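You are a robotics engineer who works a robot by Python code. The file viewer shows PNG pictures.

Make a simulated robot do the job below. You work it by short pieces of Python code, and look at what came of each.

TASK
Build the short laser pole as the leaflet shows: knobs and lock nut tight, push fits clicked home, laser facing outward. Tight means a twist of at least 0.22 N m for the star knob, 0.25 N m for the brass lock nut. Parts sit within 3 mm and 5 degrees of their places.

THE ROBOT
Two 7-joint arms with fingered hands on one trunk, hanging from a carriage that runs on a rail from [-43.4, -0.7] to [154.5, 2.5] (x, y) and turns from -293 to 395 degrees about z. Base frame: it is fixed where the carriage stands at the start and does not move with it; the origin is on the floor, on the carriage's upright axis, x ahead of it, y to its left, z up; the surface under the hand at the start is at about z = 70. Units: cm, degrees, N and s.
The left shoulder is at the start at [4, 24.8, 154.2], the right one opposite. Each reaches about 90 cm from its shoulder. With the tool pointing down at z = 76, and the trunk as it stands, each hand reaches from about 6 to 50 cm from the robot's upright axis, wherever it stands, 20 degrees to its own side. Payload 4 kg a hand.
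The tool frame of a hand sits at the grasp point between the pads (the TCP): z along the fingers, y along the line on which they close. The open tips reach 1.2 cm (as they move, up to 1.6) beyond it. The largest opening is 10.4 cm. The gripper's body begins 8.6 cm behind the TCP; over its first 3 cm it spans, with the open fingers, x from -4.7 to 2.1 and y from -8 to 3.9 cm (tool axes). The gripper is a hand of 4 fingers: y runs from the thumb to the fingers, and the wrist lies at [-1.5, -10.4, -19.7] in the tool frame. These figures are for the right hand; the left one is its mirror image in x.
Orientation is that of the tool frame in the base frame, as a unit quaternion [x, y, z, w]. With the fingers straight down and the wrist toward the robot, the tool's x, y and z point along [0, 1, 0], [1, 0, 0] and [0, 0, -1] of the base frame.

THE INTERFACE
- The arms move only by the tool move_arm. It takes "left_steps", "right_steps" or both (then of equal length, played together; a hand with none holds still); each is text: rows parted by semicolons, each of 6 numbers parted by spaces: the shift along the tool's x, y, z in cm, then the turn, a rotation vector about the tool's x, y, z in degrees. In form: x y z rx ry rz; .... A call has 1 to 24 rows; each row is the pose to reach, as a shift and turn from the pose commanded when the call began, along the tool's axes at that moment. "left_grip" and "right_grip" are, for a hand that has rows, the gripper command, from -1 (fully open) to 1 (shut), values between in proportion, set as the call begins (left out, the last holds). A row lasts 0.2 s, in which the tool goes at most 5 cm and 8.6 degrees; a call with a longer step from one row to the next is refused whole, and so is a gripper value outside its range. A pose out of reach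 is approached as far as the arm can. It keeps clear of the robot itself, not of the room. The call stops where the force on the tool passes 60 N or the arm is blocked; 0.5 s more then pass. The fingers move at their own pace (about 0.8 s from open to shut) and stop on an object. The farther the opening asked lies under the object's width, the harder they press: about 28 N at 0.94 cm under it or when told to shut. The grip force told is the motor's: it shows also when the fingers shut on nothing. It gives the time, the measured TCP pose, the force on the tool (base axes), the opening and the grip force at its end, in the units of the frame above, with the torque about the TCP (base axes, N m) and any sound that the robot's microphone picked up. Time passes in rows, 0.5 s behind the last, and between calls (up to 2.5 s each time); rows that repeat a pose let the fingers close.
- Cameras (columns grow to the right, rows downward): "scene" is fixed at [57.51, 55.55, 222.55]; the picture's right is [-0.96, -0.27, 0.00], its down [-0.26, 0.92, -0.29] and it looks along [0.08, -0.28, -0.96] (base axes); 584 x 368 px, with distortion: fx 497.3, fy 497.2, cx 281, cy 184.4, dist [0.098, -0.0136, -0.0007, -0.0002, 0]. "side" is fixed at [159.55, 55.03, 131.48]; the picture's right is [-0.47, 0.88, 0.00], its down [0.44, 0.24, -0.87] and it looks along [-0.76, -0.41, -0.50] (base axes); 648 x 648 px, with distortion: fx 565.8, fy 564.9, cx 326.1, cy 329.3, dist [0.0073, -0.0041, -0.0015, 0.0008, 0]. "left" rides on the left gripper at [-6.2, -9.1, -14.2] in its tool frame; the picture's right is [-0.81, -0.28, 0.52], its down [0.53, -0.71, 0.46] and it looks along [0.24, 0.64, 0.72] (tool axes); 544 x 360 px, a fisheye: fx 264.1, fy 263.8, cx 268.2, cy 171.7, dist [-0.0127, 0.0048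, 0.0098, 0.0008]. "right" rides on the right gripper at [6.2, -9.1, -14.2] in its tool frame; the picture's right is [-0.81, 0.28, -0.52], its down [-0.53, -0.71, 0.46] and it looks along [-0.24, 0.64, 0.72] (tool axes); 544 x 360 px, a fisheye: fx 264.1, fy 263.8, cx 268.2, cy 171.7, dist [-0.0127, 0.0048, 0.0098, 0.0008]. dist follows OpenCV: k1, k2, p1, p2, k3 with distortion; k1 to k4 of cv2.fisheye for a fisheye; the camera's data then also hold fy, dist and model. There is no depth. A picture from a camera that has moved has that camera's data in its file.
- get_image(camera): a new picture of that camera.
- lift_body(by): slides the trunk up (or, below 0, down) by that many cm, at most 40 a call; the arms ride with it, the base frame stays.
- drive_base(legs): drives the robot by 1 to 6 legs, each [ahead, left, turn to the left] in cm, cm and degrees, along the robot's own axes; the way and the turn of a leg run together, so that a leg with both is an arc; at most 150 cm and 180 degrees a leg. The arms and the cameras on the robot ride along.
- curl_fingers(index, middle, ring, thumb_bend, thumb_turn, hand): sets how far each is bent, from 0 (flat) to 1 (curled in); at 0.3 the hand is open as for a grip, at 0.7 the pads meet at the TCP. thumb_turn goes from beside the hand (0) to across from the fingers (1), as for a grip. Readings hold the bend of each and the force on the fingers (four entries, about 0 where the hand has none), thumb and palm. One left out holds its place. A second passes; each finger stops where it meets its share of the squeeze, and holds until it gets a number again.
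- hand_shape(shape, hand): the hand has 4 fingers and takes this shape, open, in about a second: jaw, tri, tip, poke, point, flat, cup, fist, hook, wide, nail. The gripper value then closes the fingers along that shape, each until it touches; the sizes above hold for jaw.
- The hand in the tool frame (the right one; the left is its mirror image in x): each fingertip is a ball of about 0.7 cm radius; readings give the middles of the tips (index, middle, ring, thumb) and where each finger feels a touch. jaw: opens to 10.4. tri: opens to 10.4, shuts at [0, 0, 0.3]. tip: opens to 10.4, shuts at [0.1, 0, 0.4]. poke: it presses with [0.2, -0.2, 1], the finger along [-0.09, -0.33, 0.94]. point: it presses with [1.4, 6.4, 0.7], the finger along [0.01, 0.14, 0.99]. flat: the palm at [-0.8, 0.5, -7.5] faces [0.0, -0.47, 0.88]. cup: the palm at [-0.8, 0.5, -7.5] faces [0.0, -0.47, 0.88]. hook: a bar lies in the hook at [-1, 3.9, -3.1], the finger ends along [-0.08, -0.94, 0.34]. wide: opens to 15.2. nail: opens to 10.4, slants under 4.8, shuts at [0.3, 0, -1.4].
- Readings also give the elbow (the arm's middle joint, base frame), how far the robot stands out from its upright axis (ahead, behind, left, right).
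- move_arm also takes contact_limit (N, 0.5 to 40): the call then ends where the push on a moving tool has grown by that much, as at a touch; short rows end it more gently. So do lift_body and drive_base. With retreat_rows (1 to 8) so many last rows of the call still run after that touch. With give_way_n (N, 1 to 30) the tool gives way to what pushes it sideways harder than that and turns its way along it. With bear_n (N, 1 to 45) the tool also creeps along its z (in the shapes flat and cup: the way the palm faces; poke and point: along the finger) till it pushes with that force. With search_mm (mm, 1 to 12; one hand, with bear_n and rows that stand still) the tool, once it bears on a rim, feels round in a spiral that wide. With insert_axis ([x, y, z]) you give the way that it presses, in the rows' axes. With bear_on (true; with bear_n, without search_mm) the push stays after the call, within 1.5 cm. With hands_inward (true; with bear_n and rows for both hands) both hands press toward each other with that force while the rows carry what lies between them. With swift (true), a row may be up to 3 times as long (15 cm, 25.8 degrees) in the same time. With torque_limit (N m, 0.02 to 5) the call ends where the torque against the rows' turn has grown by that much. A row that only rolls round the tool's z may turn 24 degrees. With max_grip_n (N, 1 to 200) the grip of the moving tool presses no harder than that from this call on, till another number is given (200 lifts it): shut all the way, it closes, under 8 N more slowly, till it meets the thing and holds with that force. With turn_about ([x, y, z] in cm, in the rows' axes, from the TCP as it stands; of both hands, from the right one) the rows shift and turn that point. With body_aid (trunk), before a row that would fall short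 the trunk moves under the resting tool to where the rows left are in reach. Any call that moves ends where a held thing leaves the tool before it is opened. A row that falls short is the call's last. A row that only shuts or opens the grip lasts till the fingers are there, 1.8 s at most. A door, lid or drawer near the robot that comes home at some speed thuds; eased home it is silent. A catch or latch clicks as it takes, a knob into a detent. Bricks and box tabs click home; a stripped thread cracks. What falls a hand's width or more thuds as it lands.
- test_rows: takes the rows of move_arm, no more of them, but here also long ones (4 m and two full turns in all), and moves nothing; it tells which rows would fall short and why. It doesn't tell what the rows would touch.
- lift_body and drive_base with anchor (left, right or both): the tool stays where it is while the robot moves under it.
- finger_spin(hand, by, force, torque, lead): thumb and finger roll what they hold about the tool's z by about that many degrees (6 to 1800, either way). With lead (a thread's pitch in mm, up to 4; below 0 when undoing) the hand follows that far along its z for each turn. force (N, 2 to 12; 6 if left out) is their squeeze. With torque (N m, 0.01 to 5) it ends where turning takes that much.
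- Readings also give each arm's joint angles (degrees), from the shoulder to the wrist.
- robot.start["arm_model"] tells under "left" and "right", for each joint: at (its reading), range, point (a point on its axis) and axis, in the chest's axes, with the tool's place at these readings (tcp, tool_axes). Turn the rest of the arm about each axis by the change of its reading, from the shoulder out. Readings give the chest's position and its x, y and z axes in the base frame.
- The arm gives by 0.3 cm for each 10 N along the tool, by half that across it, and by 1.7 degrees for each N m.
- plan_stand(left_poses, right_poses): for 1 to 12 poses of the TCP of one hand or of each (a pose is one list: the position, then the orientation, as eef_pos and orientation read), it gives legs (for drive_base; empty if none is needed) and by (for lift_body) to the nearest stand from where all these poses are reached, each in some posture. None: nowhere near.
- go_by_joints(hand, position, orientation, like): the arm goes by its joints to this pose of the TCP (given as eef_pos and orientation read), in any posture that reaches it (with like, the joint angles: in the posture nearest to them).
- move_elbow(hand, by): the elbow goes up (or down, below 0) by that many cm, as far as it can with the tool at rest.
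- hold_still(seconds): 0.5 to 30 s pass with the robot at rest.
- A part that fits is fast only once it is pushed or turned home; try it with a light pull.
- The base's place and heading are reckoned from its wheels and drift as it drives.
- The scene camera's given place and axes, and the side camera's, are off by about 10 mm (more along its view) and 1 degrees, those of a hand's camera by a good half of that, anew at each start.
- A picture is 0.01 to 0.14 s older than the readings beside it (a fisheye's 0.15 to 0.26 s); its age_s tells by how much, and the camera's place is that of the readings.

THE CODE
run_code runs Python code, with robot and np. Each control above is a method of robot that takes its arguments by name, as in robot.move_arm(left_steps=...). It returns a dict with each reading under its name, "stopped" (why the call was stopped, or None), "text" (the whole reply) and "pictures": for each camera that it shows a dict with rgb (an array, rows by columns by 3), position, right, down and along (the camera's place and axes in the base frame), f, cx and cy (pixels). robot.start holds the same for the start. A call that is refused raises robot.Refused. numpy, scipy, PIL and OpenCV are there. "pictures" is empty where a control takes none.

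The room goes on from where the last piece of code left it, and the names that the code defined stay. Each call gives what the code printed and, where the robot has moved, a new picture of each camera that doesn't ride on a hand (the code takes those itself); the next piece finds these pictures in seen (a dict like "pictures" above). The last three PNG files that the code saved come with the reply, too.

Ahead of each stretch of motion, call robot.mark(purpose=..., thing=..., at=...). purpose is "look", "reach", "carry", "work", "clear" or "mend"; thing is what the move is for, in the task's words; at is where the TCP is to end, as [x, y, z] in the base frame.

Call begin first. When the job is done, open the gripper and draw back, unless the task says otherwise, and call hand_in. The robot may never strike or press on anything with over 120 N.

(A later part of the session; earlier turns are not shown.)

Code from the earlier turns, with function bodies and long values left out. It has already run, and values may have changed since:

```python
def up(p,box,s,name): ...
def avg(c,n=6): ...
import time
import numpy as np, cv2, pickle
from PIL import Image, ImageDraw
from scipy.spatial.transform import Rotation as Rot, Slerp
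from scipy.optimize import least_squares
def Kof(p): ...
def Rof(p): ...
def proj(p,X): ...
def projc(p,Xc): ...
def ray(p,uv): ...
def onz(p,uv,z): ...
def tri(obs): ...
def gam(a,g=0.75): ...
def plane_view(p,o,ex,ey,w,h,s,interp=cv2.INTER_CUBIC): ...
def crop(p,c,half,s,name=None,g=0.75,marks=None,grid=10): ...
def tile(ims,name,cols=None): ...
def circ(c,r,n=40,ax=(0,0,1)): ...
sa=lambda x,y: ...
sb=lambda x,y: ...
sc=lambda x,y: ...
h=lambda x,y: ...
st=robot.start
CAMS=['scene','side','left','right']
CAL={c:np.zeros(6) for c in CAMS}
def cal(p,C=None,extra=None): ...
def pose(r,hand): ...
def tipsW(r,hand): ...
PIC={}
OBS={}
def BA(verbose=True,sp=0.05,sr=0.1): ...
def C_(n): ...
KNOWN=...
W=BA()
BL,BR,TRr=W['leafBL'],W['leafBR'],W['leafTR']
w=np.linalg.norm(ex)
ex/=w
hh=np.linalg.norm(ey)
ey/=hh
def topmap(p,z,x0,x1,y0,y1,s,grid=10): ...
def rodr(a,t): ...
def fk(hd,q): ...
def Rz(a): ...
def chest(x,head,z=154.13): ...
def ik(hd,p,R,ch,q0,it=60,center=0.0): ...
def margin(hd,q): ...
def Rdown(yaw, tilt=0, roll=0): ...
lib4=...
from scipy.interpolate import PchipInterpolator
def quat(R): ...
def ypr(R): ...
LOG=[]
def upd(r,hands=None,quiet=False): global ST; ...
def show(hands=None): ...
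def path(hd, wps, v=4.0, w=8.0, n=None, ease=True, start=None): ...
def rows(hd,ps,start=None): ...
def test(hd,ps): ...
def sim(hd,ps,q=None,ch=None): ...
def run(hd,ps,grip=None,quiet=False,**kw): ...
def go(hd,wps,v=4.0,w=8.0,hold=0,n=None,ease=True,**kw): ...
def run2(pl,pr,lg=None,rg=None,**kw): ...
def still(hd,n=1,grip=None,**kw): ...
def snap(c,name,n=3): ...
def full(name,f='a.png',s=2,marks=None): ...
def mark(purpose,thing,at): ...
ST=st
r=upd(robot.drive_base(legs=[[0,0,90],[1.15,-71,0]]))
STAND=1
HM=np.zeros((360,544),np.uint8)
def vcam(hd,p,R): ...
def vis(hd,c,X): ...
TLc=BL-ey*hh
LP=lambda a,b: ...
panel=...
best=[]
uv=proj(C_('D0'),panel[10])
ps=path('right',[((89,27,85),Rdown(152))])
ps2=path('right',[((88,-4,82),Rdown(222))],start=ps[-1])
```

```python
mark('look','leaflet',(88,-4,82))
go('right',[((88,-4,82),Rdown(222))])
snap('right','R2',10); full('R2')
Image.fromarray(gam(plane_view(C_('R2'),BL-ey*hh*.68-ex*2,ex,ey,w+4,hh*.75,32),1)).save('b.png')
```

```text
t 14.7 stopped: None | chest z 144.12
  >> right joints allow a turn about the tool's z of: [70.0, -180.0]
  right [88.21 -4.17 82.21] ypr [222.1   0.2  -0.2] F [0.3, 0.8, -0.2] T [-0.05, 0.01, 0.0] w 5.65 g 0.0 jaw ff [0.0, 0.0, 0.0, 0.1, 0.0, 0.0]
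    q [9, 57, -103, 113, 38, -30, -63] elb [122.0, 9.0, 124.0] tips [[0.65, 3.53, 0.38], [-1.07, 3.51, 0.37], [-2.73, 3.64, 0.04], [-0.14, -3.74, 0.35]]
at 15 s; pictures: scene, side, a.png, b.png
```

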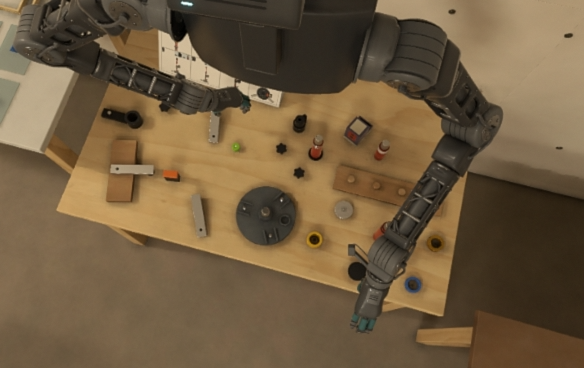

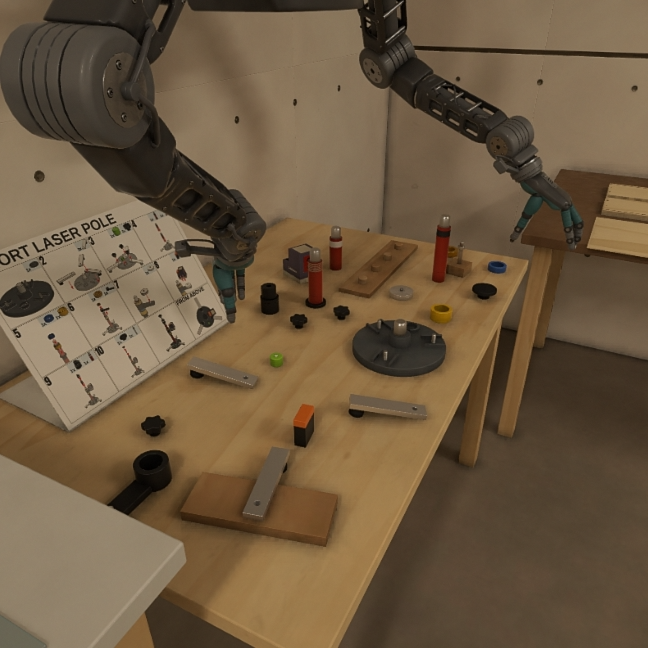

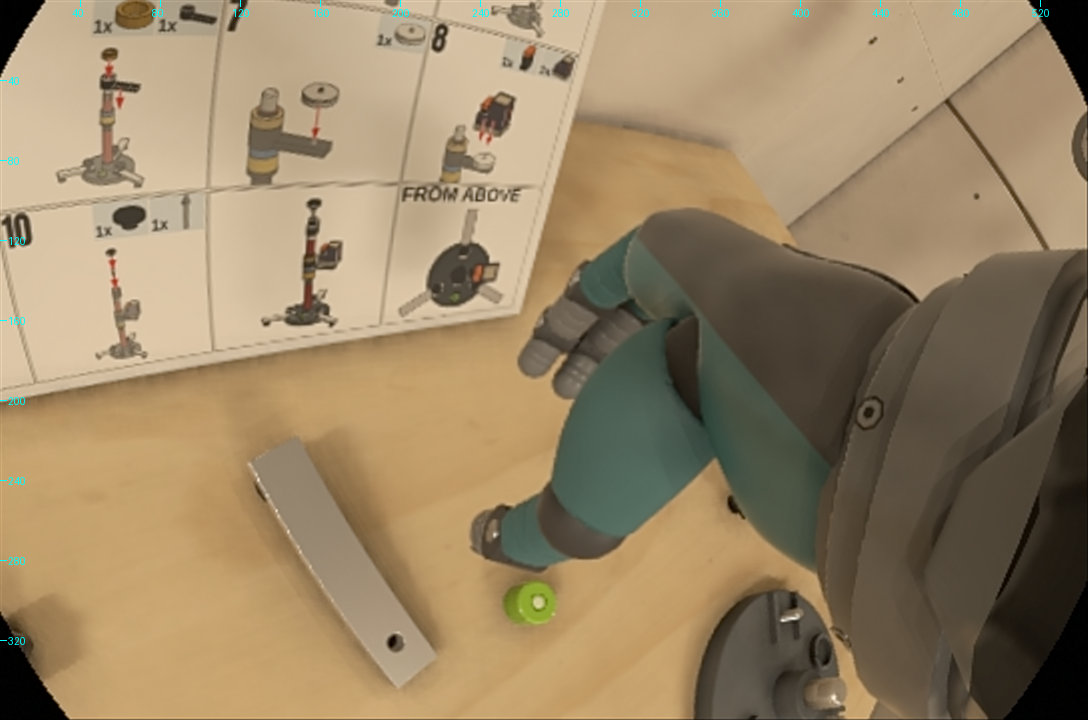

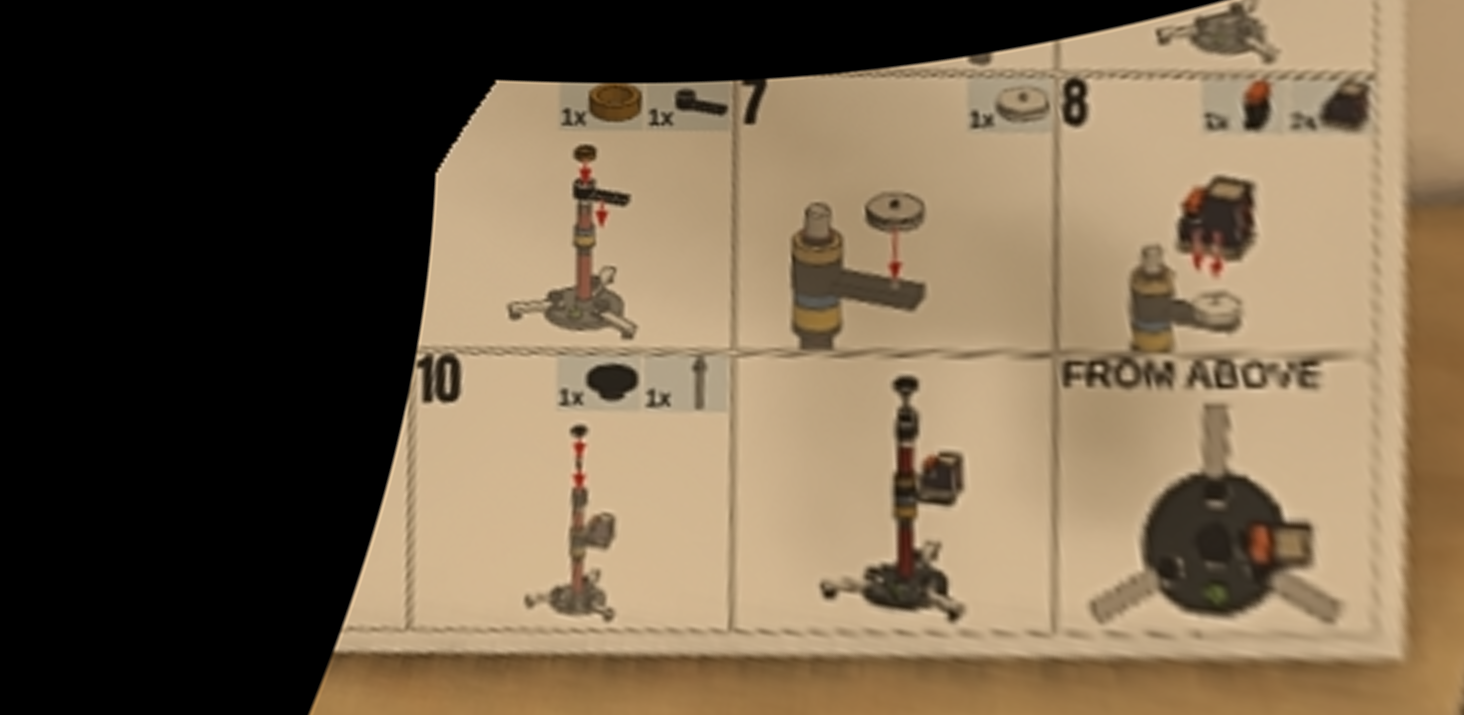

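```python
lib5 = r'''
SO={0:np.zeros(3),1:np.zeros(3)}   # stand offsets dx,dy,dyaw about (69,22)
CEN=np.array([69,22,0.])
def standT(s,SO_=None):
    o=(SO_ or SO)[s]; R=Rz(o[2]); return R,CEN-R@CEN+np.array([o[0],o[1],0])
def cal(p,C=None,extra=None,SO_=None):
    C=CAL if C is None else C
    q=dict(p)
    if 'raw' not in p: p['raw']=(np.array(p['position'],float),Rof(p))
    raw=q['raw']=p['raw']
    c=C[p['cam']]; pos=raw[0]+raw[1]@c[:3]; R=raw[1]@Rot.from_rotvec(c[3:],degrees=True).as_matrix()
    if p['cam'] in('left','right'):
        A,b=standT(p['stand'],SO_); pos=A@pos+b; R=A@R
    if extra is not None:
        pos=pos+extra[:3]; R=Rot.from_rotvec(extra[3:],degrees=True).as_matrix()@R
    q['position']=pos; q['right'],q['down'],q['along']=R.T
    return q
def Rof(p): 
    M=np.array([p['right'],p['down'],p['along']],float).T
    if abs(M[:,0]@M[:,1])<1e-9 and abs(M[:,0]@M[:,0]-1)<1e-9: return M
    u,s,v=np.linalg.svd(M); return u@v
# ---- models: OBJ[name]={'pose':dict,'dim':dimname}; DIM[dimname]=dict ; SHAPE[dimname](d)->prims
OBJ={};DIM={};SHAPE={}
def cyl(r,z0,z1,ri=0,xy=(0,0),r1=None,e='tbs'): return ('cyl',r,r if r1 is None else r1,z0,z1,ri,xy,e)
def box(x0,x1,y0,y1,z0,z1,rot=0,e='all'): return ('box',x0,x1,y0,y1,z0,z1,rot,e)
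def oR(o): return Rot.from_euler('ZYX',[o['yaw'],o['pit'],o['rol']],degrees=True).as_matrix()
def oP(o): return np.array([o['x'],o['y'],o['z']])
def addobj(n,dim,x,y,z=70,yaw=0,pit=0,rol=0): OBJ[n]=dict(dim=dim,x=x,y=y,z=z,yaw=yaw,pit=pit,rol=rol)
def setobj(n,p,R):
    a=Rot.from_matrix(R).as_euler('ZYX',degrees=True); OBJ[n].update(x=p[0],y=p[1],z=p[2],yaw=a[0],pit=a[1],rol=a[2])
def edges_local(prims,cl,counts=None,den=None):
    P=[];T=[];cnt=[];ID=[]
    def N(L):
        n=counts[len(cnt)] if counts is not None else max(2,min(60,int(L*den))); cnt.append(n); return n
    for k,pr in enumerate(prims):
        if pr[0]=='cyl':
            _,r0,r1,z0,z1,ri,xy,e=pr; c=np.array([xy[0],xy[1],0.])
            cs=[]
            if 't' in e: cs.append((r1,z1))
            if 'b' in e: cs.append((r0,z0))
            if ri>0 and 'x' not in e: cs.append((ri,z1))
            if ri>0 and 'i' in e: cs.append((ri,z0))
            for r,z in cs:
                n=N(2*np.pi*r); t=np.arange(n)*2*np.pi/n
                P.append(c+np.c_[r*np.cos(t),r*np.sin(t),np.full(n,z)]); T.append(np.c_[-np.sin(t),np.cos(t),np.zeros(n)]); ID+=[k]*n
            if 's' in e:
                d=cl[:2]-c[:2]; a=np.arctan2(d[1],d[0]); D=np.linalg.norm(d); rc=r0+(r1-r0)*(cl[2]-z0)/(z1-z0); b=np.arccos(np.clip(rc/D,-1,1))
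                for sg in(-1,1):
                    n=N(z1-z0); u=(np.arange(n)+.5)/n; v=np.array([np.cos(a+sg*b),np.sin(a+sg*b),0])
                    A=c+r0*v+[0,0,z0]; B=c+r1*v+[0,0,z1]; P.append(A+u[:,None]*(B-A)); T.append(np.tile((B-A)/np.linalg.norm(B-A),(n,1))); ID+=[k]*n
        else:
            _,x0,x1,y0,y1,z0,z1,rot,e=pr; R=Rz(rot); E=[]
            if e=='': continue
            for z in([z0,z1] if e=='all' else [z1]):
                for y in(y0,y1): E.append(((x0,y,z),(x1,y,z)))
                for x in(x0,x1): E.append(((x,y0,z),(x,y1,z)))
            if e in('all','tv'):
                for x in(x0,x1):
                    for y in(y0,y1): E.append(((x,y,z0),(x,y,z1)))
            for A,B in E:
                A=R@np.array(A,float);B=R@np.array(B,float); L=np.linalg.norm(B-A); n=N(L); u=(np.arange(n)+1)/(n+1)
                P.append(A+u[:,None]*(B-A)); T.append(np.tile((B-A)/L,(n,1))); ID+=[k]*n
    return np.concatenate(P),np.concatenate(T),cnt,np.array(ID)
def inside(prims,X,m=0.015):
    o=np.zeros(X.shape[:-1],bool)
    for pr in prims:
        if pr[0]=='cyl':
            _,r0,r1,z0,z1,ri,xy,e=pr; rr=np.hypot(X[...,0]-xy[0],X[...,1]-xy[1]); z=X[...,2]
            o|=(z>z0+m)&(z<z1-m)&(rr<r0+(r1-r0)*(z-z0)/(z1-z0)-m)&((rr>ri+m)|(ri==0))
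        else:
            _,x0,x1,y0,y1,z0,z1,rot,e=pr; Y=X@Rz(rot)
            o|=(Y[...,0]>x0+m)&(Y[...,0]<x1-m)&(Y[...,1]>y0+m)&(Y[...,1]<y1-m)&(Y[...,2]>z0+m)&(Y[...,2]<z1-m)
    return o
def oedges(o,cam,counts=None,D=None):
    R=oR(o);t=oP(o); prims=SHAPE[o['dim']]((D or DIM)[o['dim']]); cl=R.T@(cam['position']-t)
    P,T,cnt,ID=edges_local(prims,cl,counts,cam['f']/np.linalg.norm(cl)/1.5)
    return P@R.T+t,T@R.T,cnt,ID
def visible(X,cam,occ):
    d=cam['position']-X; d/=np.linalg.norm(d,axis=1)[:,None]; s=np.r_[np.arange(.04,1,.04),np.arange(1,16,.2)]
    Y=X[:,None,:]+s[None,:,None]*d[:,None,:]; ok=np.ones(len(X),bool)
    for o in occ:
        ok&=~inside(SHAPE[o['dim']](DIM[o['dim']]),(Y-oP(o))@oR(o)).any(1)
    return ok
def handmask(p):
    # capsules over the fingers + fixed palm polygon
    H,W_=p['rgb'].shape[:2]; m=np.zeros((H,W_),np.uint8)
    if 'mask' in p: return p['mask']
    if p['cam'] in('left','right'):
        poly=np.array([(600,290),(640,222),(700,205),(790,242),(880,272),(985,252),(1088,247),(1088,720),(890,720),(815,570),(715,470),(640,440)])/2.
        if p['cam']=='left': poly[:,0]=528-poly[:,0]; poly[poly[:,0]<0,0]=0
        cv2.fillPoly(m,[poly.astype(np.int32)],1)
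        rgb=cv2.GaussianBlur(p['rgb'],(3,3),0).astype(int); teal=((rgb[...,1]>rgb[...,0]+8)&(rgb[...,2]>rgb[...,0]+2)&(rgb[...,1]>=rgb[...,2])).astype(np.uint8)
        m|=cv2.dilate(cv2.morphologyEx(teal,cv2.MORPH_OPEN,np.ones((3,3))),np.ones((7,7)))
    c=C_(p)
    for hd in('left','right'):
        A,b=standT(p['stand']); pp,R=pose0(p['st'],hd); T=np.array(p['st'][hd+'_fingertips']); sx=1 if hd=='right' else -1
        for i in range(4):
            root=np.array([[1.4*sx,2.5,-7],[-1*sx,2.5,-7],[-3.3*sx,2.5,-7],[0.5*sx,-4,-8]][i])
            mid=T[i]+np.array([0,1.2 if i<3 else -1.2,-2.5])
            for a_,b_ in((T[i],mid),(mid,root)):
                for u in np.linspace(0,1,6):
                    X=A@(pp+R@(a_+(b_-a_)*u))+b; dd=X-c['position']
                    if dd@c['along']<3: continue
                    uv=proj(c,X)[0]
                    if np.abs(uv).max()<2000: cv2.circle(m,(int(uv[0]),int(uv[1])),int(0.8*c['f']/np.linalg.norm(dd)+2),1,-1)
    p['mask']=m; return m
def pose0(r,hand): return np.array(r[hand+'_eef_pos'],float),Rot.from_quat(r[hand+'_orientation']).as_matrix()
def pose(r,hand):
    p,R=pose0(r,hand); A,b=standT(r.get('stand',STAND)); return A@p+b,A@R
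def measure(pn,o,occ,rng=2.5,thr=5,only=None,usemask=True):
    p=PIC[pn]; cam=C_(p); X,T,cnt,ID=oedges(o,cam); ok=visible(X,cam,[o]+occ)
    if only is not None: ok&=np.isin(ID,only)
    uv=proj(cam,X); t=proj(cam,X+0.01*T)-uv; t/=np.linalg.norm(t,axis=1)[:,None]+1e-12; n=np.c_[-t[:,1],t[:,0]]
    H,W_=p['rgb'].shape[:2]; ok&=(uv[:,0]>3)&(uv[:,0]<W_-4)&(uv[:,1]>3)&(uv[:,1]<H-4)
    if p['model']=='fisheye': ok&=np.hypot(uv[:,0]-p['cx'],uv[:,1]-p['cy'])<272
    idx=np.where(ok)[0]
    if usemask and len(idx): idx=idx[handmask(p)[uv[idx,1].round().astype(int),uv[idx,0].round().astype(int)]==0]
    if len(idx)==0: return None
    s=np.arange(-rng-1,rng+1.01,.25); img=np.sqrt(p['f32'].astype(np.float32)/255)*255
    prof=0
    for a in(-.7,0,.7):
        G=(uv[idx,None,:]+s[None,:,None]*n[idx,None,:]+a*t[idx,None,:]).astype(np.float32)
        prof=prof+cv2.remap(img,G[...,0],G[...,1],cv2.INTER_CUBIC,borderMode=cv2.BORDER_REPLICATE)/3
    g=np.linalg.norm(prof[:,4:]-prof[:,:-4],axis=2)/np.sqrt(3); sm=s[2:-2]
    pk=np.zeros_like(g,bool); pk[:,1:-1]=(g[:,1:-1]>=g[:,:-2])&(g[:,1:-1]>g[:,2:])
    sc=np.where(pk,np.sqrt(g)*np.exp(-.5*(sm/(rng*.7))**2),0); j=np.clip(sc.argmax(1),1,len(sm)-2); I=np.arange(len(idx))
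    gm=g[I,j]; good=(sc[I,j]>0)&(gm>thr)
    dj=.5*(g[I,j-1]-g[I,j+1])/np.minimum(g[I,j-1]-2*gm+g[I,j+1],-1e-6); off=sm[j]+.25*np.clip(dj,-1,1)
    idx=idx[good]
    return dict(pn=pn,cnt=cnt,idx=idx,n=n[idx],m=uv[idx]+off[good,None]*n[idx],w=np.minimum(gm[good]/20,1)**.7)
def fit(items,free,cams=(),stands=(),pics=(),rngs=(3,2,1.5),occ=None,pri=None,verbose=True,pts=False,only=None,sp=0.05,sr=0.1,thr=5,usemask=True):
    # items: list of (objname,[pics]); free: list of 'obj.par' or '@dim.par'
    def get():
        v=[(DIM[k[1:].split('.')[0]] if k[0]=='@' else OBJ[k.split('.')[0]])[k.split('.')[1]] for k in free]
        for c in cams: v+=list(CAL[c])
        for s in stands: v+=list(SO[s])
        for n in pics: v+=list(PIC[n].get('E',np.zeros(6)))
        return np.array(v,float)
    def put(x):
        for k,v in zip(free,x): (DIM[k[1:].split('.')[0]] if k[0]=='@' else OBJ[k.split('.')[0]])[k.split('.')[1]]=float(v)
        i=len(free)
        for c in cams: CAL[c]=x[i:i+6].copy(); i+=6
        for s in stands: SO[s]=x[i:i+3].copy(); i+=3
        for n in pics: PIC[n]['E']=x[i:i+6].copy(); i+=6
    x00=get(); nf=len(free)
    for rng in rngs:
        M=[]
        for on,pl in items:
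            for pn in pl:
                m=measure(pn,OBJ[on],[OBJ[k] for k in (occ or {}).get(on,[])],rng,thr,only=(only or {}).get(on),usemask=usemask)
                if m is not None and len(m['idx'])>3: M.append((on,m))
        def f(x,det=False):
            put(x); CC={}; res=[]
            for on,m in M:
                if m['pn'] not in CC: CC[m['pn']]=C_(m['pn'])
                c=CC[m['pn']]; X=oedges(OBJ[on],c,m['cnt'])[0][m['idx']]
                e=((proj(c,X)-m['m'])*m['n']).sum(1); res.append(e if det else e*m['w']/0.6)
            if det: return res
            res.append((x[:nf]-x00[:nf])*np.array([0.05 if k.split('.')[1] in('yaw','pit','rol') else 0.5 for k in free]))
            for c in cams:
                s=(1.0,0.8) if c in('scene','side') else (0.5,0.6); res+=[CAL[c][:3]/s[0],CAL[c][3:]/s[1]]
            for s in stands: res.append(SO[s]/1.0)
            for n in pics: res+=[PIC[n]['E'][:3]/sp*2,PIC[n]['E'][3:]/sr*2]
            if cams or stands:
                for n,Xw,uv,s in KNOWN:
                    A,b=standT(PIC[n]['stand']); res.append((proj(cal(PIC[n]),A@Xw+b)[0]-uv)/s)
            if pri: res.append(np.atleast_1d(pri()))
            return np.concatenate(res)
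        s=least_squares(f,get(),loss='soft_l1',f_scale=0.7,max_nfev=12,x_scale='jac'); put(s.x)
    sd=np.sqrt(np.diag(np.linalg.pinv(s.jac.T@s.jac))); E=f(s.x,True)
    if verbose:
        print('  '.join('%s=%.2f(%.2f)'%(k,v,d) for k,v,d in zip(free,s.x,sd))); i=nf
        for c in cams: print(c,CAL[c],sd[i:i+6]); i+=6
        for k in stands: print('stand',k,SO[k],sd[i:i+3]); i+=3
        for n in pics: print(n,PIC[n]['E'],end=' ')
        print(' | '.join('%s/%s %d %.2f'%(on,m['pn'],len(e),np.median(np.abs(e))) for (on,m),e in zip(M,E)))
    return s
def view(pn,ons,size=420,pad=10,occ=[],g=0.65,dots=True,cen=None,half=None):
    c=C_(pn); U=[]
    for on in ([ons] if isinstance(ons,str) else ons):
        X=oedges(OBJ[on],c)[0]; U.append(proj(c,X[visible(X,c,[OBJ[on]]+[OBJ[k] for k in occ])]))
    A=np.concatenate(U); lo,hi=A.min(0),A.max(0); hf=half or int((hi-lo).max()/2+pad)
    ce=(lo+hi)/2 if cen is None else proj(c,cen)[0]
    im=crop(PIC[pn],ce,hf,size/(2*hf),marks=U if dots else None,g=g,grid=10 if hf<45 else 20); ImageDraw.Draw(im).text((size-40,size-14),pn,fill=(255,255,255)); return im
def views(pns,ons,name='a.png',cols=None,**kw): tile([view(pn,ons,**kw) for pn in pns],name,cols or min(3,len(pns)))
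def F(n,ks): return [n+'.'+k for k in ks.split()]
'''
open('lib5.py','w').write(lib5); exec(lib5)
for n in PIC: PIC[n]['st']['stand']=PIC[n]['stand']; PIC[n].pop('E',None)
st['stand']=0
SHAPE['leg']=lambda d:[box(-d['a'],d['b'],-d['w']/2,d['w']/2,0,d['t']),cyl(d['fr'],-d['fh'],0,xy=(d['fx'],0),e='bs'),cyl(d['hr'],0.01,d['t']+.001,e='t')]
DIM['leg']=dict(a=2.0,b=11,w=2.6,t=.8,fr=1.1,fh=1.5,fx=9.7,hr=.42)
def basep(d):
    P=[cyl(d['R'],0,d['h']),cyl(d['hr'],d['h'],d['hz']),cyl(d['sr'],d['hz'],d['sz']-.3,e='s'),cyl(d['sr'],d['sz']-.3,d['sz'],r1=d['sr']-.3,e='ts'),cyl(d['vr'],d['h'],d['vz'],ri=d['vi'],xy=(-d['vx'],0))]
    for a in(0,120,240):
        xy=(Rz(a)@[d['px'],0,0])[:2]
        P+=[cyl(d['pr'],d['h'],d['pz']-.15,xy=xy,e='s'),cyl(d['pr'],d['pz']-.15,d['pz'],r1=d['pr']-.15,xy=xy,e='t'),box(d['r0'],d['r1'],d['g'],d['g']+d['rw'],d['h'],d['rz'],rot=a),box(d['r0'],d['r1'],-d['g']-d['rw'],-d['g'],d['h'],d['rz'],rot=a)]
    return P
SHAPE['base']=basep
DIM['base']=dict(R=9,h=1.5,hr=2.1,hz=4,sr=1.2,sz=6.6,vr=1.6,vi=1.2,vz=2.1,vx=6.2,px=6.9,pr=.4,pz=3.5,r0=4.6,r1=8.7,g=1.45,rw=.4,rz=2.1)
addobj('base','base',68.85,22.13,70,1)
addobj('leg1','leg',86.6,32.3,70.25,297,-8); addobj('leg2','leg',117.8,21.5,71.5,194,0); addobj('leg3','leg',92.7,1.9,70.25,282,-8)
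OBS['spigot']['R1']=h(351,173); OBS['vial']['R2']=h(535,600); OBS['leafBR']['R2']=h(519,314); OBS['yellow']['R1']=h(386,93); OBS['disc']['R1']=h(281,35); OBS['knob1']['R1']=h(149,119); OBS['knob2']['R1']=h(33,180)
for k in OBS:
    print(k,[(n,(proj(C_(n),W[k])[0]-OBS[k][n]).round(1).tolist()) for n in OBS[k] if n in('R1','R2')],end='; ')
views(['R1','R0','L0','D0','S0','R2'],'base',size=480)
tile([view('R1','leg1'),view('R2','leg3'),view('D0','leg3'),view('D0','leg1'),view('D0','leg2'),view('R0','leg3')],'b.png',3)
```

```text
spigot [('R1', [0.1, -1.9])]; vial [('R2', [2.9, 0.5])]; tubeA []; tubeB []; tubeC []; knob1 [('R1', [-0.3, -1.4])]; knob2 [('R1', [-0.4, -1.0])]; disc [('R1', [-1.0, -0.9])]; yellow [('R1', [0.9, -1.3])]; clamp []; leafBR [('R2', [0.3, -2.1])]; leafBL []; leafTR []; tableFL [];
at 15 s; pictures: a.png, b.png
```

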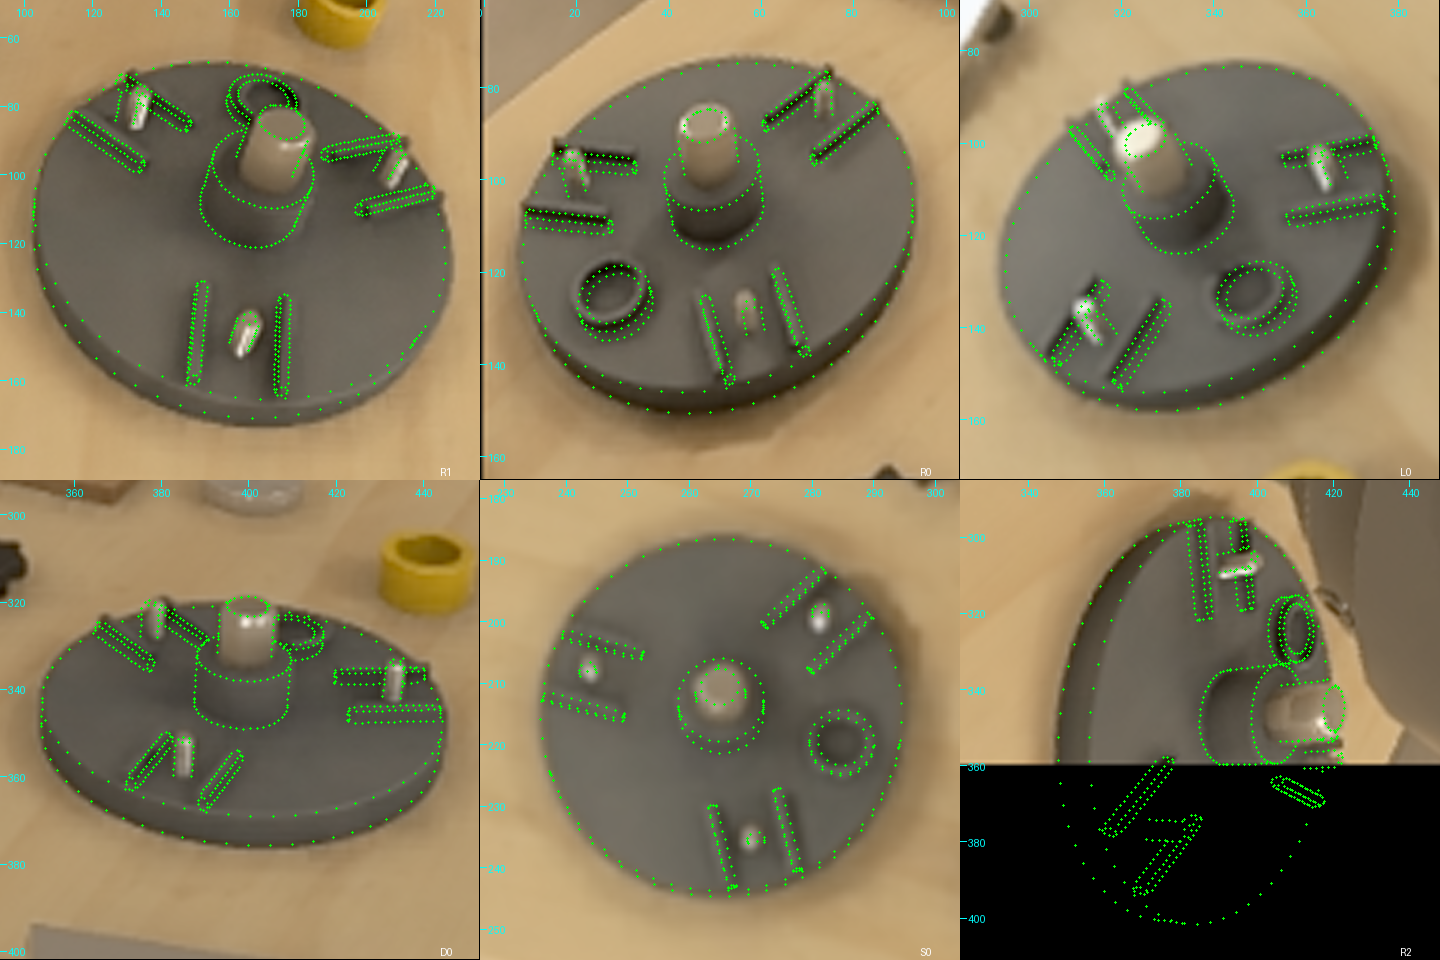

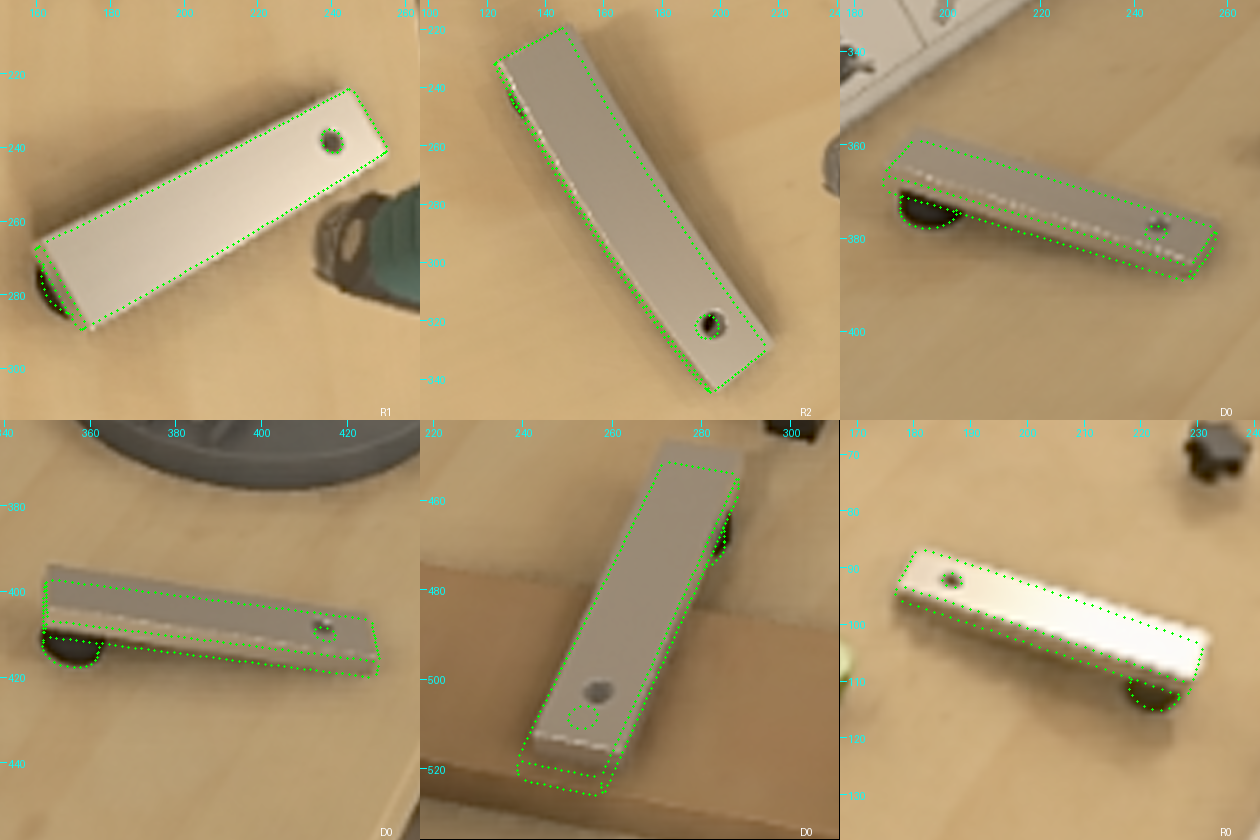

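```python
SHAPE['ring']=SHAPE['yellow']=SHAPE['blue']=SHAPE['nut']=lambda d:[cyl(d['r'],0,d['h'],ri=d['ri'])]
DIM['yellow']=dict(r=2.3,h=2.5,ri=1.6);DIM['blue']=dict(r=2.3,h=1.5,ri=1.6);DIM['nut']=dict(r=2.3,h=1.7,ri=1.5)
SHAPE['vial']=lambda d:[cyl(d['r'],0,d['h'])]; DIM['vial']=dict(r=1.15,h=1.9)
SHAPE['disc']=lambda d:[cyl(d['r'],0,d['h']),cyl(d['pr'],d['h'],d['pz'],e='t')]; DIM['disc']=dict(r=2.8,h=1.2,pr=.3,pz=1.8)
def tubep(d):
    P=[cyl(d['r'],0,d['h']),cyl(d['sr'],d['h'],d['sz']-.3,e='s'),cyl(d['sr'],d['sz']-.3,d['sz'],r1=d['sr']-.3,e='ts')]
    if 'fr' in d: P.append(cyl(d['fr'],0,d['fh']))
    return P
for k in 'ABC': SHAPE['tube'+k]=tubep
DIM['tubeA']=dict(r=1.5,h=14,sr=1.15,sz=16.6);DIM['tubeB']=dict(r=1.5,h=10.7,sr=1.15,sz=13.3,fr=2.1,fh=.6);DIM['tubeC']=dict(r=1.5,h=8.6,sr=1.15,sz=11.2)
SHAPE['head']=lambda d:[cyl(d['r'],d['z1'],d['h']),cyl(d['br'],0,d['z1'],e='bs')]; DIM['head']=dict(r=3,z1=2,h=2.6,br=1.3)
SHAPE['batt']=lambda d:[box(-d['a']/2,d['a']/2,-d['b']/2,d['b']/2,0,d['z1'],e='all'),box(-d['a']/2-d['o'],d['a']/2+d['o'],-d['b']/2-d['o'],d['b']/2+d['o'],d['z1'],d['h'])]; DIM['batt']=dict(a=1.8,b=4.2,z1=4.3,h=5.2,o=.08)
for k in('plank','rack','rodblock','table'): SHAPE[k]=lambda d:[box(-d['a']/2,d['a']/2,-d['b']/2,d['b']/2,0,d['h'])]
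DIM['plank']=dict(a=7.3,b=20,h=1.5); DIM['rack']=dict(a=33.8,b=8,h=1); DIM['rodblock']=dict(a=5,b=5,h=2.5)
SHAPE['knob']=lambda d:[cyl(d['br'],0,d['z1'],e='bs'),cyl(d['r'],d['z1'],d['h'],e='')]+[cyl(d['lr'],d['z1'],d['h']+.001,xy=(Rz(a)@[d['lx'],0,0])[:2],e='tb') for a in range(0,360,60)]
DIM['knob']=dict(br=.85,z1=1.2,h=2.2,r=1.42,lr=.45,lx=1.35)
SHAPE['clamp']=lambda d:[cyl(d['r'],0,d['z1']),cyl(d['r2'],d['z1'],d['h'],ri=d['ri']),box(d['l0'],d['l1'],-d['lw']/2,d['lw']/2,d['lz0'],d['lz1'],e='')]
DIM['clamp']=dict(r=1.85,z1=3.3,r2=1.5,h=6.3,ri=.5,l0=1.3,l1=2.6,lw=.6,lz0=2,lz1=5.5)
SHAPE['brk']=lambda d:[cyl(d['r'],0,d['h'],ri=d['ri']),box(1.9,d['L'],-d['w']/2,d['w']/2,d['z0'],d['z1']),cyl(d['pr'],d['z1'],d['pz'],xy=(d['px'],0),e='ts')]
DIM['brk']=dict(r=2.3,h=3.6,ri=1.6,L=10.5,w=3,z0=0.0,z1=1.2,pr=.5,pz=2,px=8.3)
SHAPE['rod']=lambda d:[cyl(d['r'],2.5,d['c0'],e='s'),cyl(d['cr'],d['c0'],d['c1']),cyl(d['r2'],d['c1'],d['h'],e='ts')]; DIM['rod']=dict(r=.45,c0=7.3,c1=7.8,cr=.9,r2=.45,h=9)
addobj('yellow','yellow',52.55,25.35); addobj('vial','vial',84.37,3.44); addobj('disc','disc',46.37,13.64)
addobj('tubeA','tubeA',34.17,18.61);addobj('tubeB','tubeB',59.45,-1.92);addobj('tubeC','tubeC',39.84,-7.16)
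X,e=tri([(C_('D0'),sc(1187,322)),(C_('S1'),(413,284))]); print('blue',X,e); addobj('blue','blue',X[0],X[1])
X,e=tri([(C_('D0'),sc(958,246)),(C_('S0'),sb(931,815))]); print('nut',X,e); addobj('nut','nut',X[0],X[1])
X,e=tri([(C_('D0'),sc(1123,443)),(C_('L0'),h(745,558))]); print('head',X,e); addobj('head','head',X[0],X[1]); DIM['head'].update(h=X[2]-70,z1=X[2]-70.6)
X,e=tri([(C_('D0'),sc(1008,210)),(C_('L0'),h(943,623))]); print('rod',X,e); addobj('rod','rod',X[0],X[1]); addobj('rodblock','rodblock',X[0],X[1],yaw=-8)
X,e=tri([(C_('D0'),(303.5,412.5)),(C_('S0'),sa(603,871))]); print('batt',X,e); addobj('batt','batt',X[0],X[1],yaw=103)
X,e=tri([(C_('D0'),(150.5,462)),(C_('S0'),sa(410,583)),(C_('R0'),(226.3,42))]); print('brk',X,e); addobj('brk','brk',X[0],X[1],yaw=1)
X,e=tri([(C_('D0'),(152.5,422)),(C_('S0'),sa(573,533)),(C_('R0'),(233.7,68))]); print('knob3',X,e); addobj('knob3','knob',X[0],X[1],yaw=0)
addobj('knob1','knob',62.66,6.29,yaw=30); addobj('knob2','knob',70.33,0.03,yaw=30); addobj('clamp','clamp',67.02,-9.45,yaw=250)
addobj('plank','plank',116,21.1,yaw=15); addobj('rack','rack',34.3,3.3,yaw=1)
OBJ['leg2'].update(x=117.3,y=21.5)
names=['yellow','blue','nut','disc','vial','head','tubeA','tubeB','tubeC','batt','plank','rack','knob1','knob3','clamp','brk','rod','rodblock']
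tile([view('D0',n,size=240,pad=4) for n in names],'a.png',6)
tile([view('S1' if n in('blue',) else 'L0' if n in('head','rod','rodblock') else 'S0',n,size=240,pad=4) for n in names],'b.png',6)
```

```text
blue [21.35 29.8  71.66] [0.0, 0.0]
nut [17.3  16.17 71.83] [1.0, 0.9]
head [38.   30.87 72.28] [0.1, 0.1]
rod [27.5  21.64 78.37] [0.5, 1.2]
batt [100.06  18.81  74.92] [0.1, 0.1]
brk [118.47   4.02  73.4 ] [1.1, 0.9, 0.4]
knob3 [110.55  -3.04  72.07] [0.6, 0.1, 0.3]
at 15 s; pictures: a.png, b.png
```

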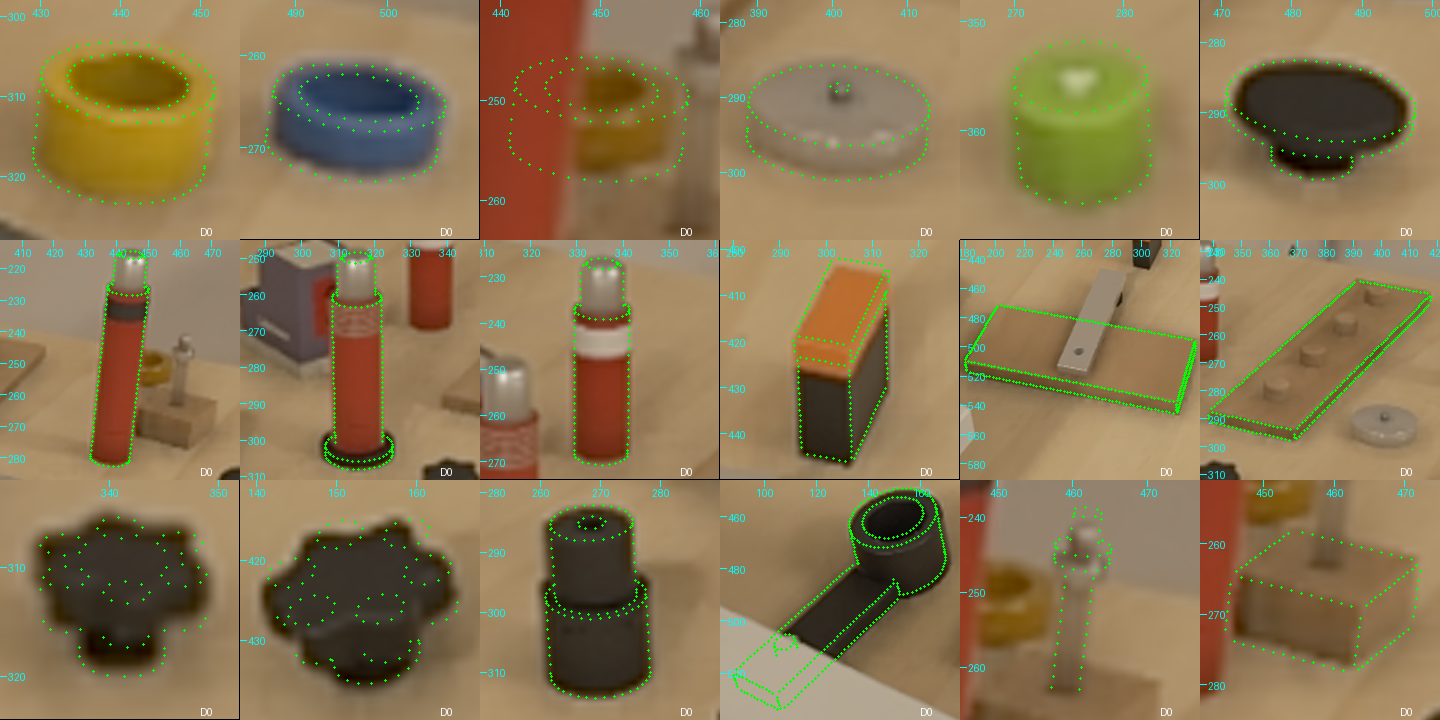

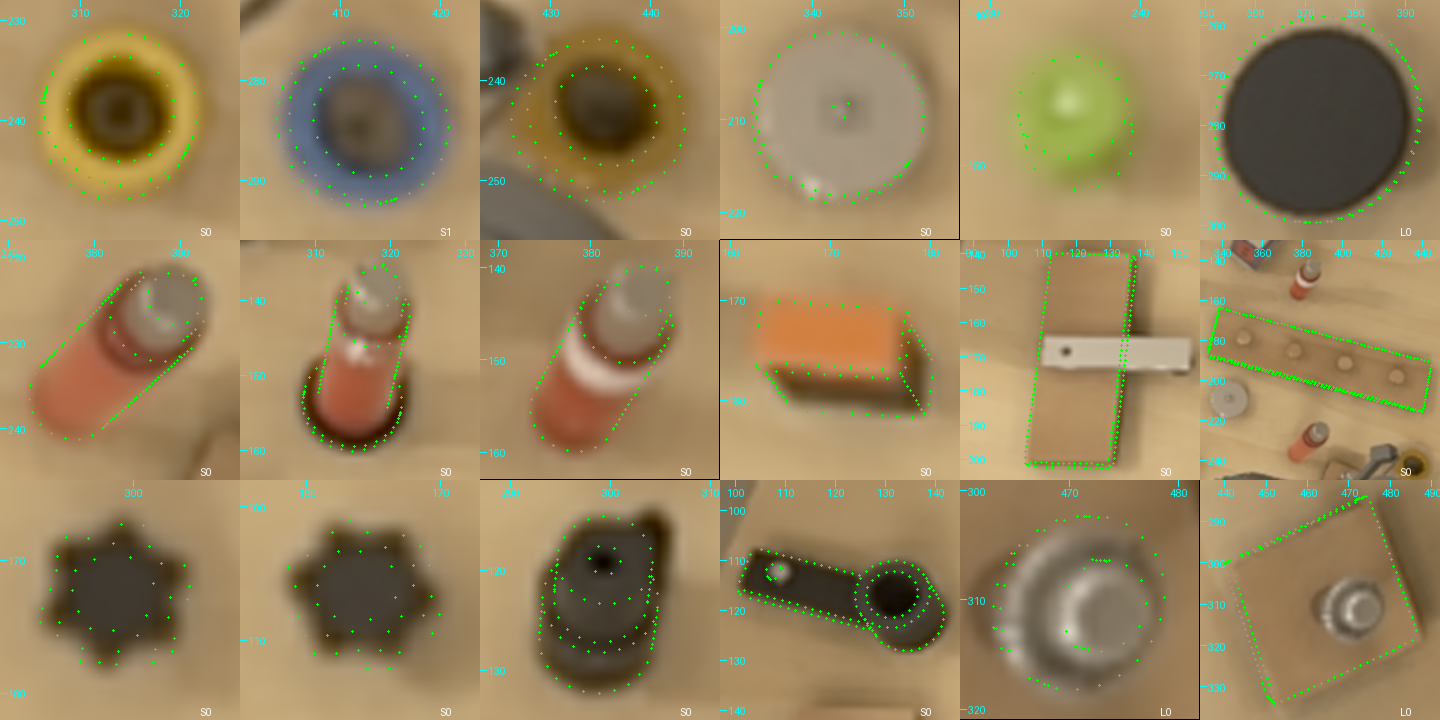

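```python
lib6 = r'''
def fit(items,free,cams=(),stands=(),pics=(),rngs=(3,2,1.5),occ=None,pri=None,verbose=True,only=None,sp=0.06,sr=0.1,thr=5,usemask=True,its=4,reg=(0.05,0.5)):
    slots=[]
    for k in free:
        a,b=k.split('.'); slots.append(((DIM[a[1:]] if a[0]=='@' else OBJ[a]),b,('d',a[1:]) if a[0]=='@' else ('o',a)))
    for c in cams: CAL[c]=CAL[c].copy(); slots+=[(CAL[c],i,('c',c)) for i in range(6)]
    for s in stands: SO[s]=SO[s].copy(); slots+=[(SO[s],i,('s',s)) for i in range(3)]
    for n in pics:
        PIC[n]['E']=PIC[n].get('E',np.zeros(6)).copy(); slots+=[(PIC[n]['E'],i,('p',n)) for i in range(6)]
    get=lambda: np.array([c[k] for c,k,_ in slots],float)
    x00=get(); nf=len(free); wr=np.array([reg[0] if k.split('.')[1] in('yaw','pit','rol') else reg[1] for k in free])
    def fp():
        res=[(get()[:nf]-x00[:nf])*wr]
        for c in cams:
            s=(1.0,0.8) if c in('scene','side') else (0.5,0.6); res+=[CAL[c][:3]/s[0],CAL[c][3:]/s[1]]
        for s in stands: res.append(SO[s]/1.0)
        for n in pics: res+=[PIC[n]['E'][:3]/sp,PIC[n]['E'][3:]/sr]
        if cams or stands:
            for n,Xw,uv,s in KNOWN:
                A,b=standT(PIC[n]['stand']); res.append((proj(cal(PIC[n]),A@Xw+b)[0]-uv)/s)
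        if pri: res.append(np.atleast_1d(pri()))
        return np.concatenate(res)
    def fe(on,m):
        c=C_(m['pn']); X=oedges(OBJ[on],c,m['cnt'])[0][m['idx']]
        return ((proj(c,X)-m['m'])*m['n']).sum(1)
    for rng in rngs:
        M=[]
        for on,pl in items:
            for pn in pl:
                m=measure(pn,OBJ[on],[OBJ[k] for k in (occ or {}).get(on,[])],rng,thr,only=(only or {}).get(on),usemask=usemask)
                if m is not None and len(m['idx'])>5: M.append((on,m))
        for it in range(its):
            n=len(slots); H=np.zeros((n,n)); g=np.zeros(n); E=[]
            r0=fp(); J=np.zeros((len(r0),n))
            for j,(c,k,_) in enumerate(slots):
                c[k]+=1e-3; J[:,j]=(fp()-r0)/1e-3; c[k]-=1e-3
            H+=J.T@J; g+=J.T@r0
            for on,m in M:
                p=PIC[m['pn']]; tags={('o',on),('d',OBJ[on]['dim']),('c',p['cam']),('p',m['pn'])}|({('s',p['stand'])} if p['cam'] in('left','right') else set())
                js=[j for j,s in enumerate(slots) if s[2] in tags]; e=fe(on,m); E.append(e); J=np.zeros((len(e),len(js)))
                for i,j in enumerate(js):
                    c,k,_=slots[j]; c[k]+=1e-3; J[:,i]=(fe(on,m)-e)/1e-3; c[k]-=1e-3
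                w=(m['w']/0.8)**2/(1+(e/(0.3*rng))**2)
                H[np.ix_(js,js)]+=J.T@(J*w[:,None]); g[js]+=J.T@(w*e)
            dx=-np.linalg.solve(H+1e-6*np.eye(n),g)
            for (c,k,_),d in zip(slots,dx): c[k]+=float(d)
    sd=np.sqrt(np.diag(np.linalg.inv(H+1e-6*np.eye(n)))); x=get()
    if verbose:
        last=None;out=''
        for k,v,d in zip(free,x,sd):
            a,b=k.split('.')
            if a!=last: out+=('\n' if last else '')+a+':'; last=a
            out+=' %s=%.2f(%.2f)'%(b,v,d)
        print(out); i=nf
        for c in cams: print(c,CAL[c],sd[i:i+6]); i+=6
        for k in stands: print('stand',k,SO[k],sd[i:i+3]); i+=3
        for n in pics: print(n,PIC[n]['E'],end=' ')
        if len(M)<14: print(' | '.join('%s/%s %d %.2f'%(on,m['pn'],len(e),np.median(np.abs(e))) for (on,m),e in zip(M,E)))
        else:
            print(); print({pn:round(float(np.median(np.abs(np.concatenate([e for (on,m),e in zip(M,E) if m['pn']==pn])))),2) for pn in sorted({m['pn'] for on,m in M})})
'''
open('lib6.py','w').write(lib6); exec(lib6)
DIM['batt'].update(z1=4.0,h=4.9); DIM['head'].update(r=2.8); DIM['nut'].update(r=2.2); DIM['rod'].update(h=8.4,c0=7,c1=7.4,cr=.75)
OBJ['knob1']['yaw']=35
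ALL=['S0','D0','L0','R0','R1','R2']
flat=['base','yellow','blue','disc','vial','head','tubeA','tubeB','tubeC','batt','plank','rack','knob1','knob2','knob3','brk','clamp']
items=[(n,[p for p in ALL if not(p=='S0' and n in('blue','head'))]+(['S1'] if n in('blue',) else [])) for n in flat+['leg1','leg2','leg3']]
free=[]
for n in flat: free+=F(n,'x y z'+(' yaw' if n in('base','batt','plank','rack','knob1','knob2','knob3','brk') else ''))
for n in('leg1','leg2','leg3'): free+=F(n,'x y z yaw pit')
free+=F('@base','R h hr hz sr sz vr vi vz vx px pz r0 r1 g rz')+F('@leg','a b w t fr fh fx hr')+F('@yellow','r h ri')+F('@blue','r h ri')+F('@disc','r h')+F('@vial','r h')+F('@head','r h z1 br')
free+=F('@tubeA','r h sr sz')+F('@tubeB','r h sr sz fr fh')+F('@tubeC','r h sr sz')+F('@batt','a b z1 h')+F('@plank','a b h')+F('@rack','a b h')+F('@knob','br z1 h lr lx')+F('@brk','r h ri L w z1')+F('@clamp','r z1 r2 h')
def pri():
    zt=OBJ['base']['z']; d=DIM['leg']; r=[(OBJ[n]['z']-zt)/.01 for n in flat[1:]]
    for n in('leg1','leg3'): o=OBJ[n]; r.append(((oP(o)+oR(o)@[-d['a'],0,0])[2]-zt)/.02); r.append(((oP(o)+oR(o)@[d['fx']-d['fr']*.8,0,-d['fh']])[2]-zt)/.05)
    r.append((OBJ['leg2']['z']-zt-DIM['plank']['h'])/.03); r.append(OBJ['leg2']['pit']/.2)
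    return np.array(r)
t0=time.time()
fit(items,free,cams=CAMS,stands=[0],pics=['R1','R2'],occ={'plank':['leg2'],'leg2':['plank','batt'],'clamp':['tubeB']},pri=pri,rngs=(3.5,2.5,1.5,1.2),its=3)
print(time.time()-t0)
```

```text
base: x=68.96(0.08) y=22.36(0.08) z=70.09(0.06) yaw=-0.46(0.12)
yellow: x=52.59(0.09) y=25.62(0.11) z=70.09(0.06)
blue: x=21.22(0.14) y=30.27(0.16) z=70.09(0.06)
disc: x=46.22(0.09) y=13.94(0.11) z=70.09(0.06)
vial: x=84.57(0.06) y=3.51(0.06) z=70.09(0.06)
head: x=37.96(0.11) y=31.23(0.13) z=70.09(0.06)
tubeA: x=34.02(0.10) y=18.92(0.13) z=70.09(0.06)
tubeB: x=59.40(0.08) y=-1.89(0.09) z=70.10(0.06)
tubeC: x=39.58(0.10) y=-6.92(0.12) z=70.09(0.06)
batt: x=100.31(0.07) y=18.82(0.07) z=70.09(0.06) yaw=101.05(0.43)
plank: x=116.17(0.08) y=21.07(0.08) z=70.09(0.06) yaw=15.52(0.15)
rack: x=34.28(0.12) y=3.72(0.13) z=70.09(0.06) yaw=1.00(0.14)
knob1: x=62.70(0.08) y=6.42(0.09) z=70.09(0.06) yaw=37.40(1.26)
knob2: x=70.34(0.08) y=0.15(0.08) z=70.09(0.06) yaw=45.21(1.33)
knob3: x=110.77(0.08) y=-3.06(0.09) z=70.09(0.06) yaw=9.73(2.07)
brk: x=118.56(0.07) y=4.04(0.08) z=70.09(0.06) yaw=0.59(0.31)
clamp: x=67.01(0.08) y=-9.33(0.08) z=70.09(0.06)
leg1: x=86.66(0.08) y=32.12(0.08) z=70.42(0.06) yaw=296.67(0.16) pit=-9.68(0.16)
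leg2: x=117.16(0.08) y=21.31(0.08) z=71.77(0.06) yaw=195.54(0.20) pit=-0.08(0.17)
leg3: x=92.58(0.06) y=1.88(0.06) z=70.41(0.06) yaw=282.57(0.16) pit=-9.50(0.18)
@base: R=9.18(0.01) h=1.67(0.02) hr=2.11(0.02) hz=3.94(0.05) sr=1.23(0.01) sz=6.68(0.03) vr=1.46(0.01) vi=1.45(0.02) vz=2.15(0.02) vx=6.26(0.02) px=6.78(0.02) pz=3.67(0.04) r0=4.65(0.03) r1=8.92(0.03) g=1.51(0.01) rz=1.96(0.02)
@leg: a=1.98(0.03) b=10.99(0.04) w=2.83(0.01) t=0.92(0.02) fr=1.24(0.02) fh=1.75(0.04) fx=9.53(0.04) hr=0.40(0.02)
@yellow: r=2.26(0.02) h=2.40(0.03) ri=1.57(0.02)
@blue: r=2.26(0.03) h=1.39(0.06) ri=1.56(0.05)
@disc: r=2.81(0.02) h=1.20(0.04)
@vial: r=1.19(0.01) h=1.66(0.04)
@head: r=2.75(0.01) h=2.15(0.04) z1=1.57(0.05) br=1.27(0.05)
@tubeA: r=1.55(0.01) h=14.02(0.08) sr=1.21(0.02) sz=16.63(0.06)
@tubeB: r=1.55(0.01) h=10.68(0.05) sr=1.21(0.02) sz=13.41(0.05) fr=2.34(0.01) fh=0.47(0.04)
@tubeC: r=1.53(0.02) h=7.79(0.07) sr=1.24(0.02) sz=11.07(0.07)
@batt: a=1.79(0.02) b=4.30(0.06) z1=3.95(0.05) h=5.06(0.05)
@plank: a=7.53(0.03) b=19.95(0.04) h=1.65(0.02)
@rack: a=34.19(0.14) b=7.98(0.03) h=1.05(0.03)
@knob: br=0.82(0.02) z1=1.24(0.05) h=2.20(0.03) lr=0.16(0.02) lx=1.66(0.03)
@brk: r=2.45(0.01) h=3.45(0.03) ri=1.57(0.02) L=10.50(0.11) w=2.74(0.04) z1=1.31(0.04)
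@clamp: r=1.99(0.02) z1=3.43(0.05) r2=1.58(0.02) h=6.03(0.05)
scene [ 0.95  0.38  1.4  -0.38  0.66 -0.57] [0.33 0.43 0.18 0.16 0.12 0.11]
side [-0.53  0.27  0.32 -0.73  0.14  0.09] [0.19 0.09 0.12 0.04 0.1  0.06]
left [ 0.11  0.07 -0.68 -0.12  0.06  0.8 ] [0.06 0.05 0.07 0.07 0.07 0.07]
right [ 0.57  0.01 -0.9   0.06  0.32  0.35] [0.04 0.04 0.05 0.06 0.06 0.07]
stand 0 [-0.02  0.15 -0.06] [0.11 0.1  0.08]
R1 [-0.01 -0.01  0.05 -0.04  0.08 -0.  ] R2 [ 0.01  0.01  0.02  0.03 -0.04 -0.  ] 
{'D0': 0.17, 'L0': 0.23, 'R0': 0.22, 'R1': 0.23, 'R2': 0.25, 'S0': 0.28, 'S1': 0.14}
33.291542053222656
at 15 s; pictures: none, as the robot has not moved
```

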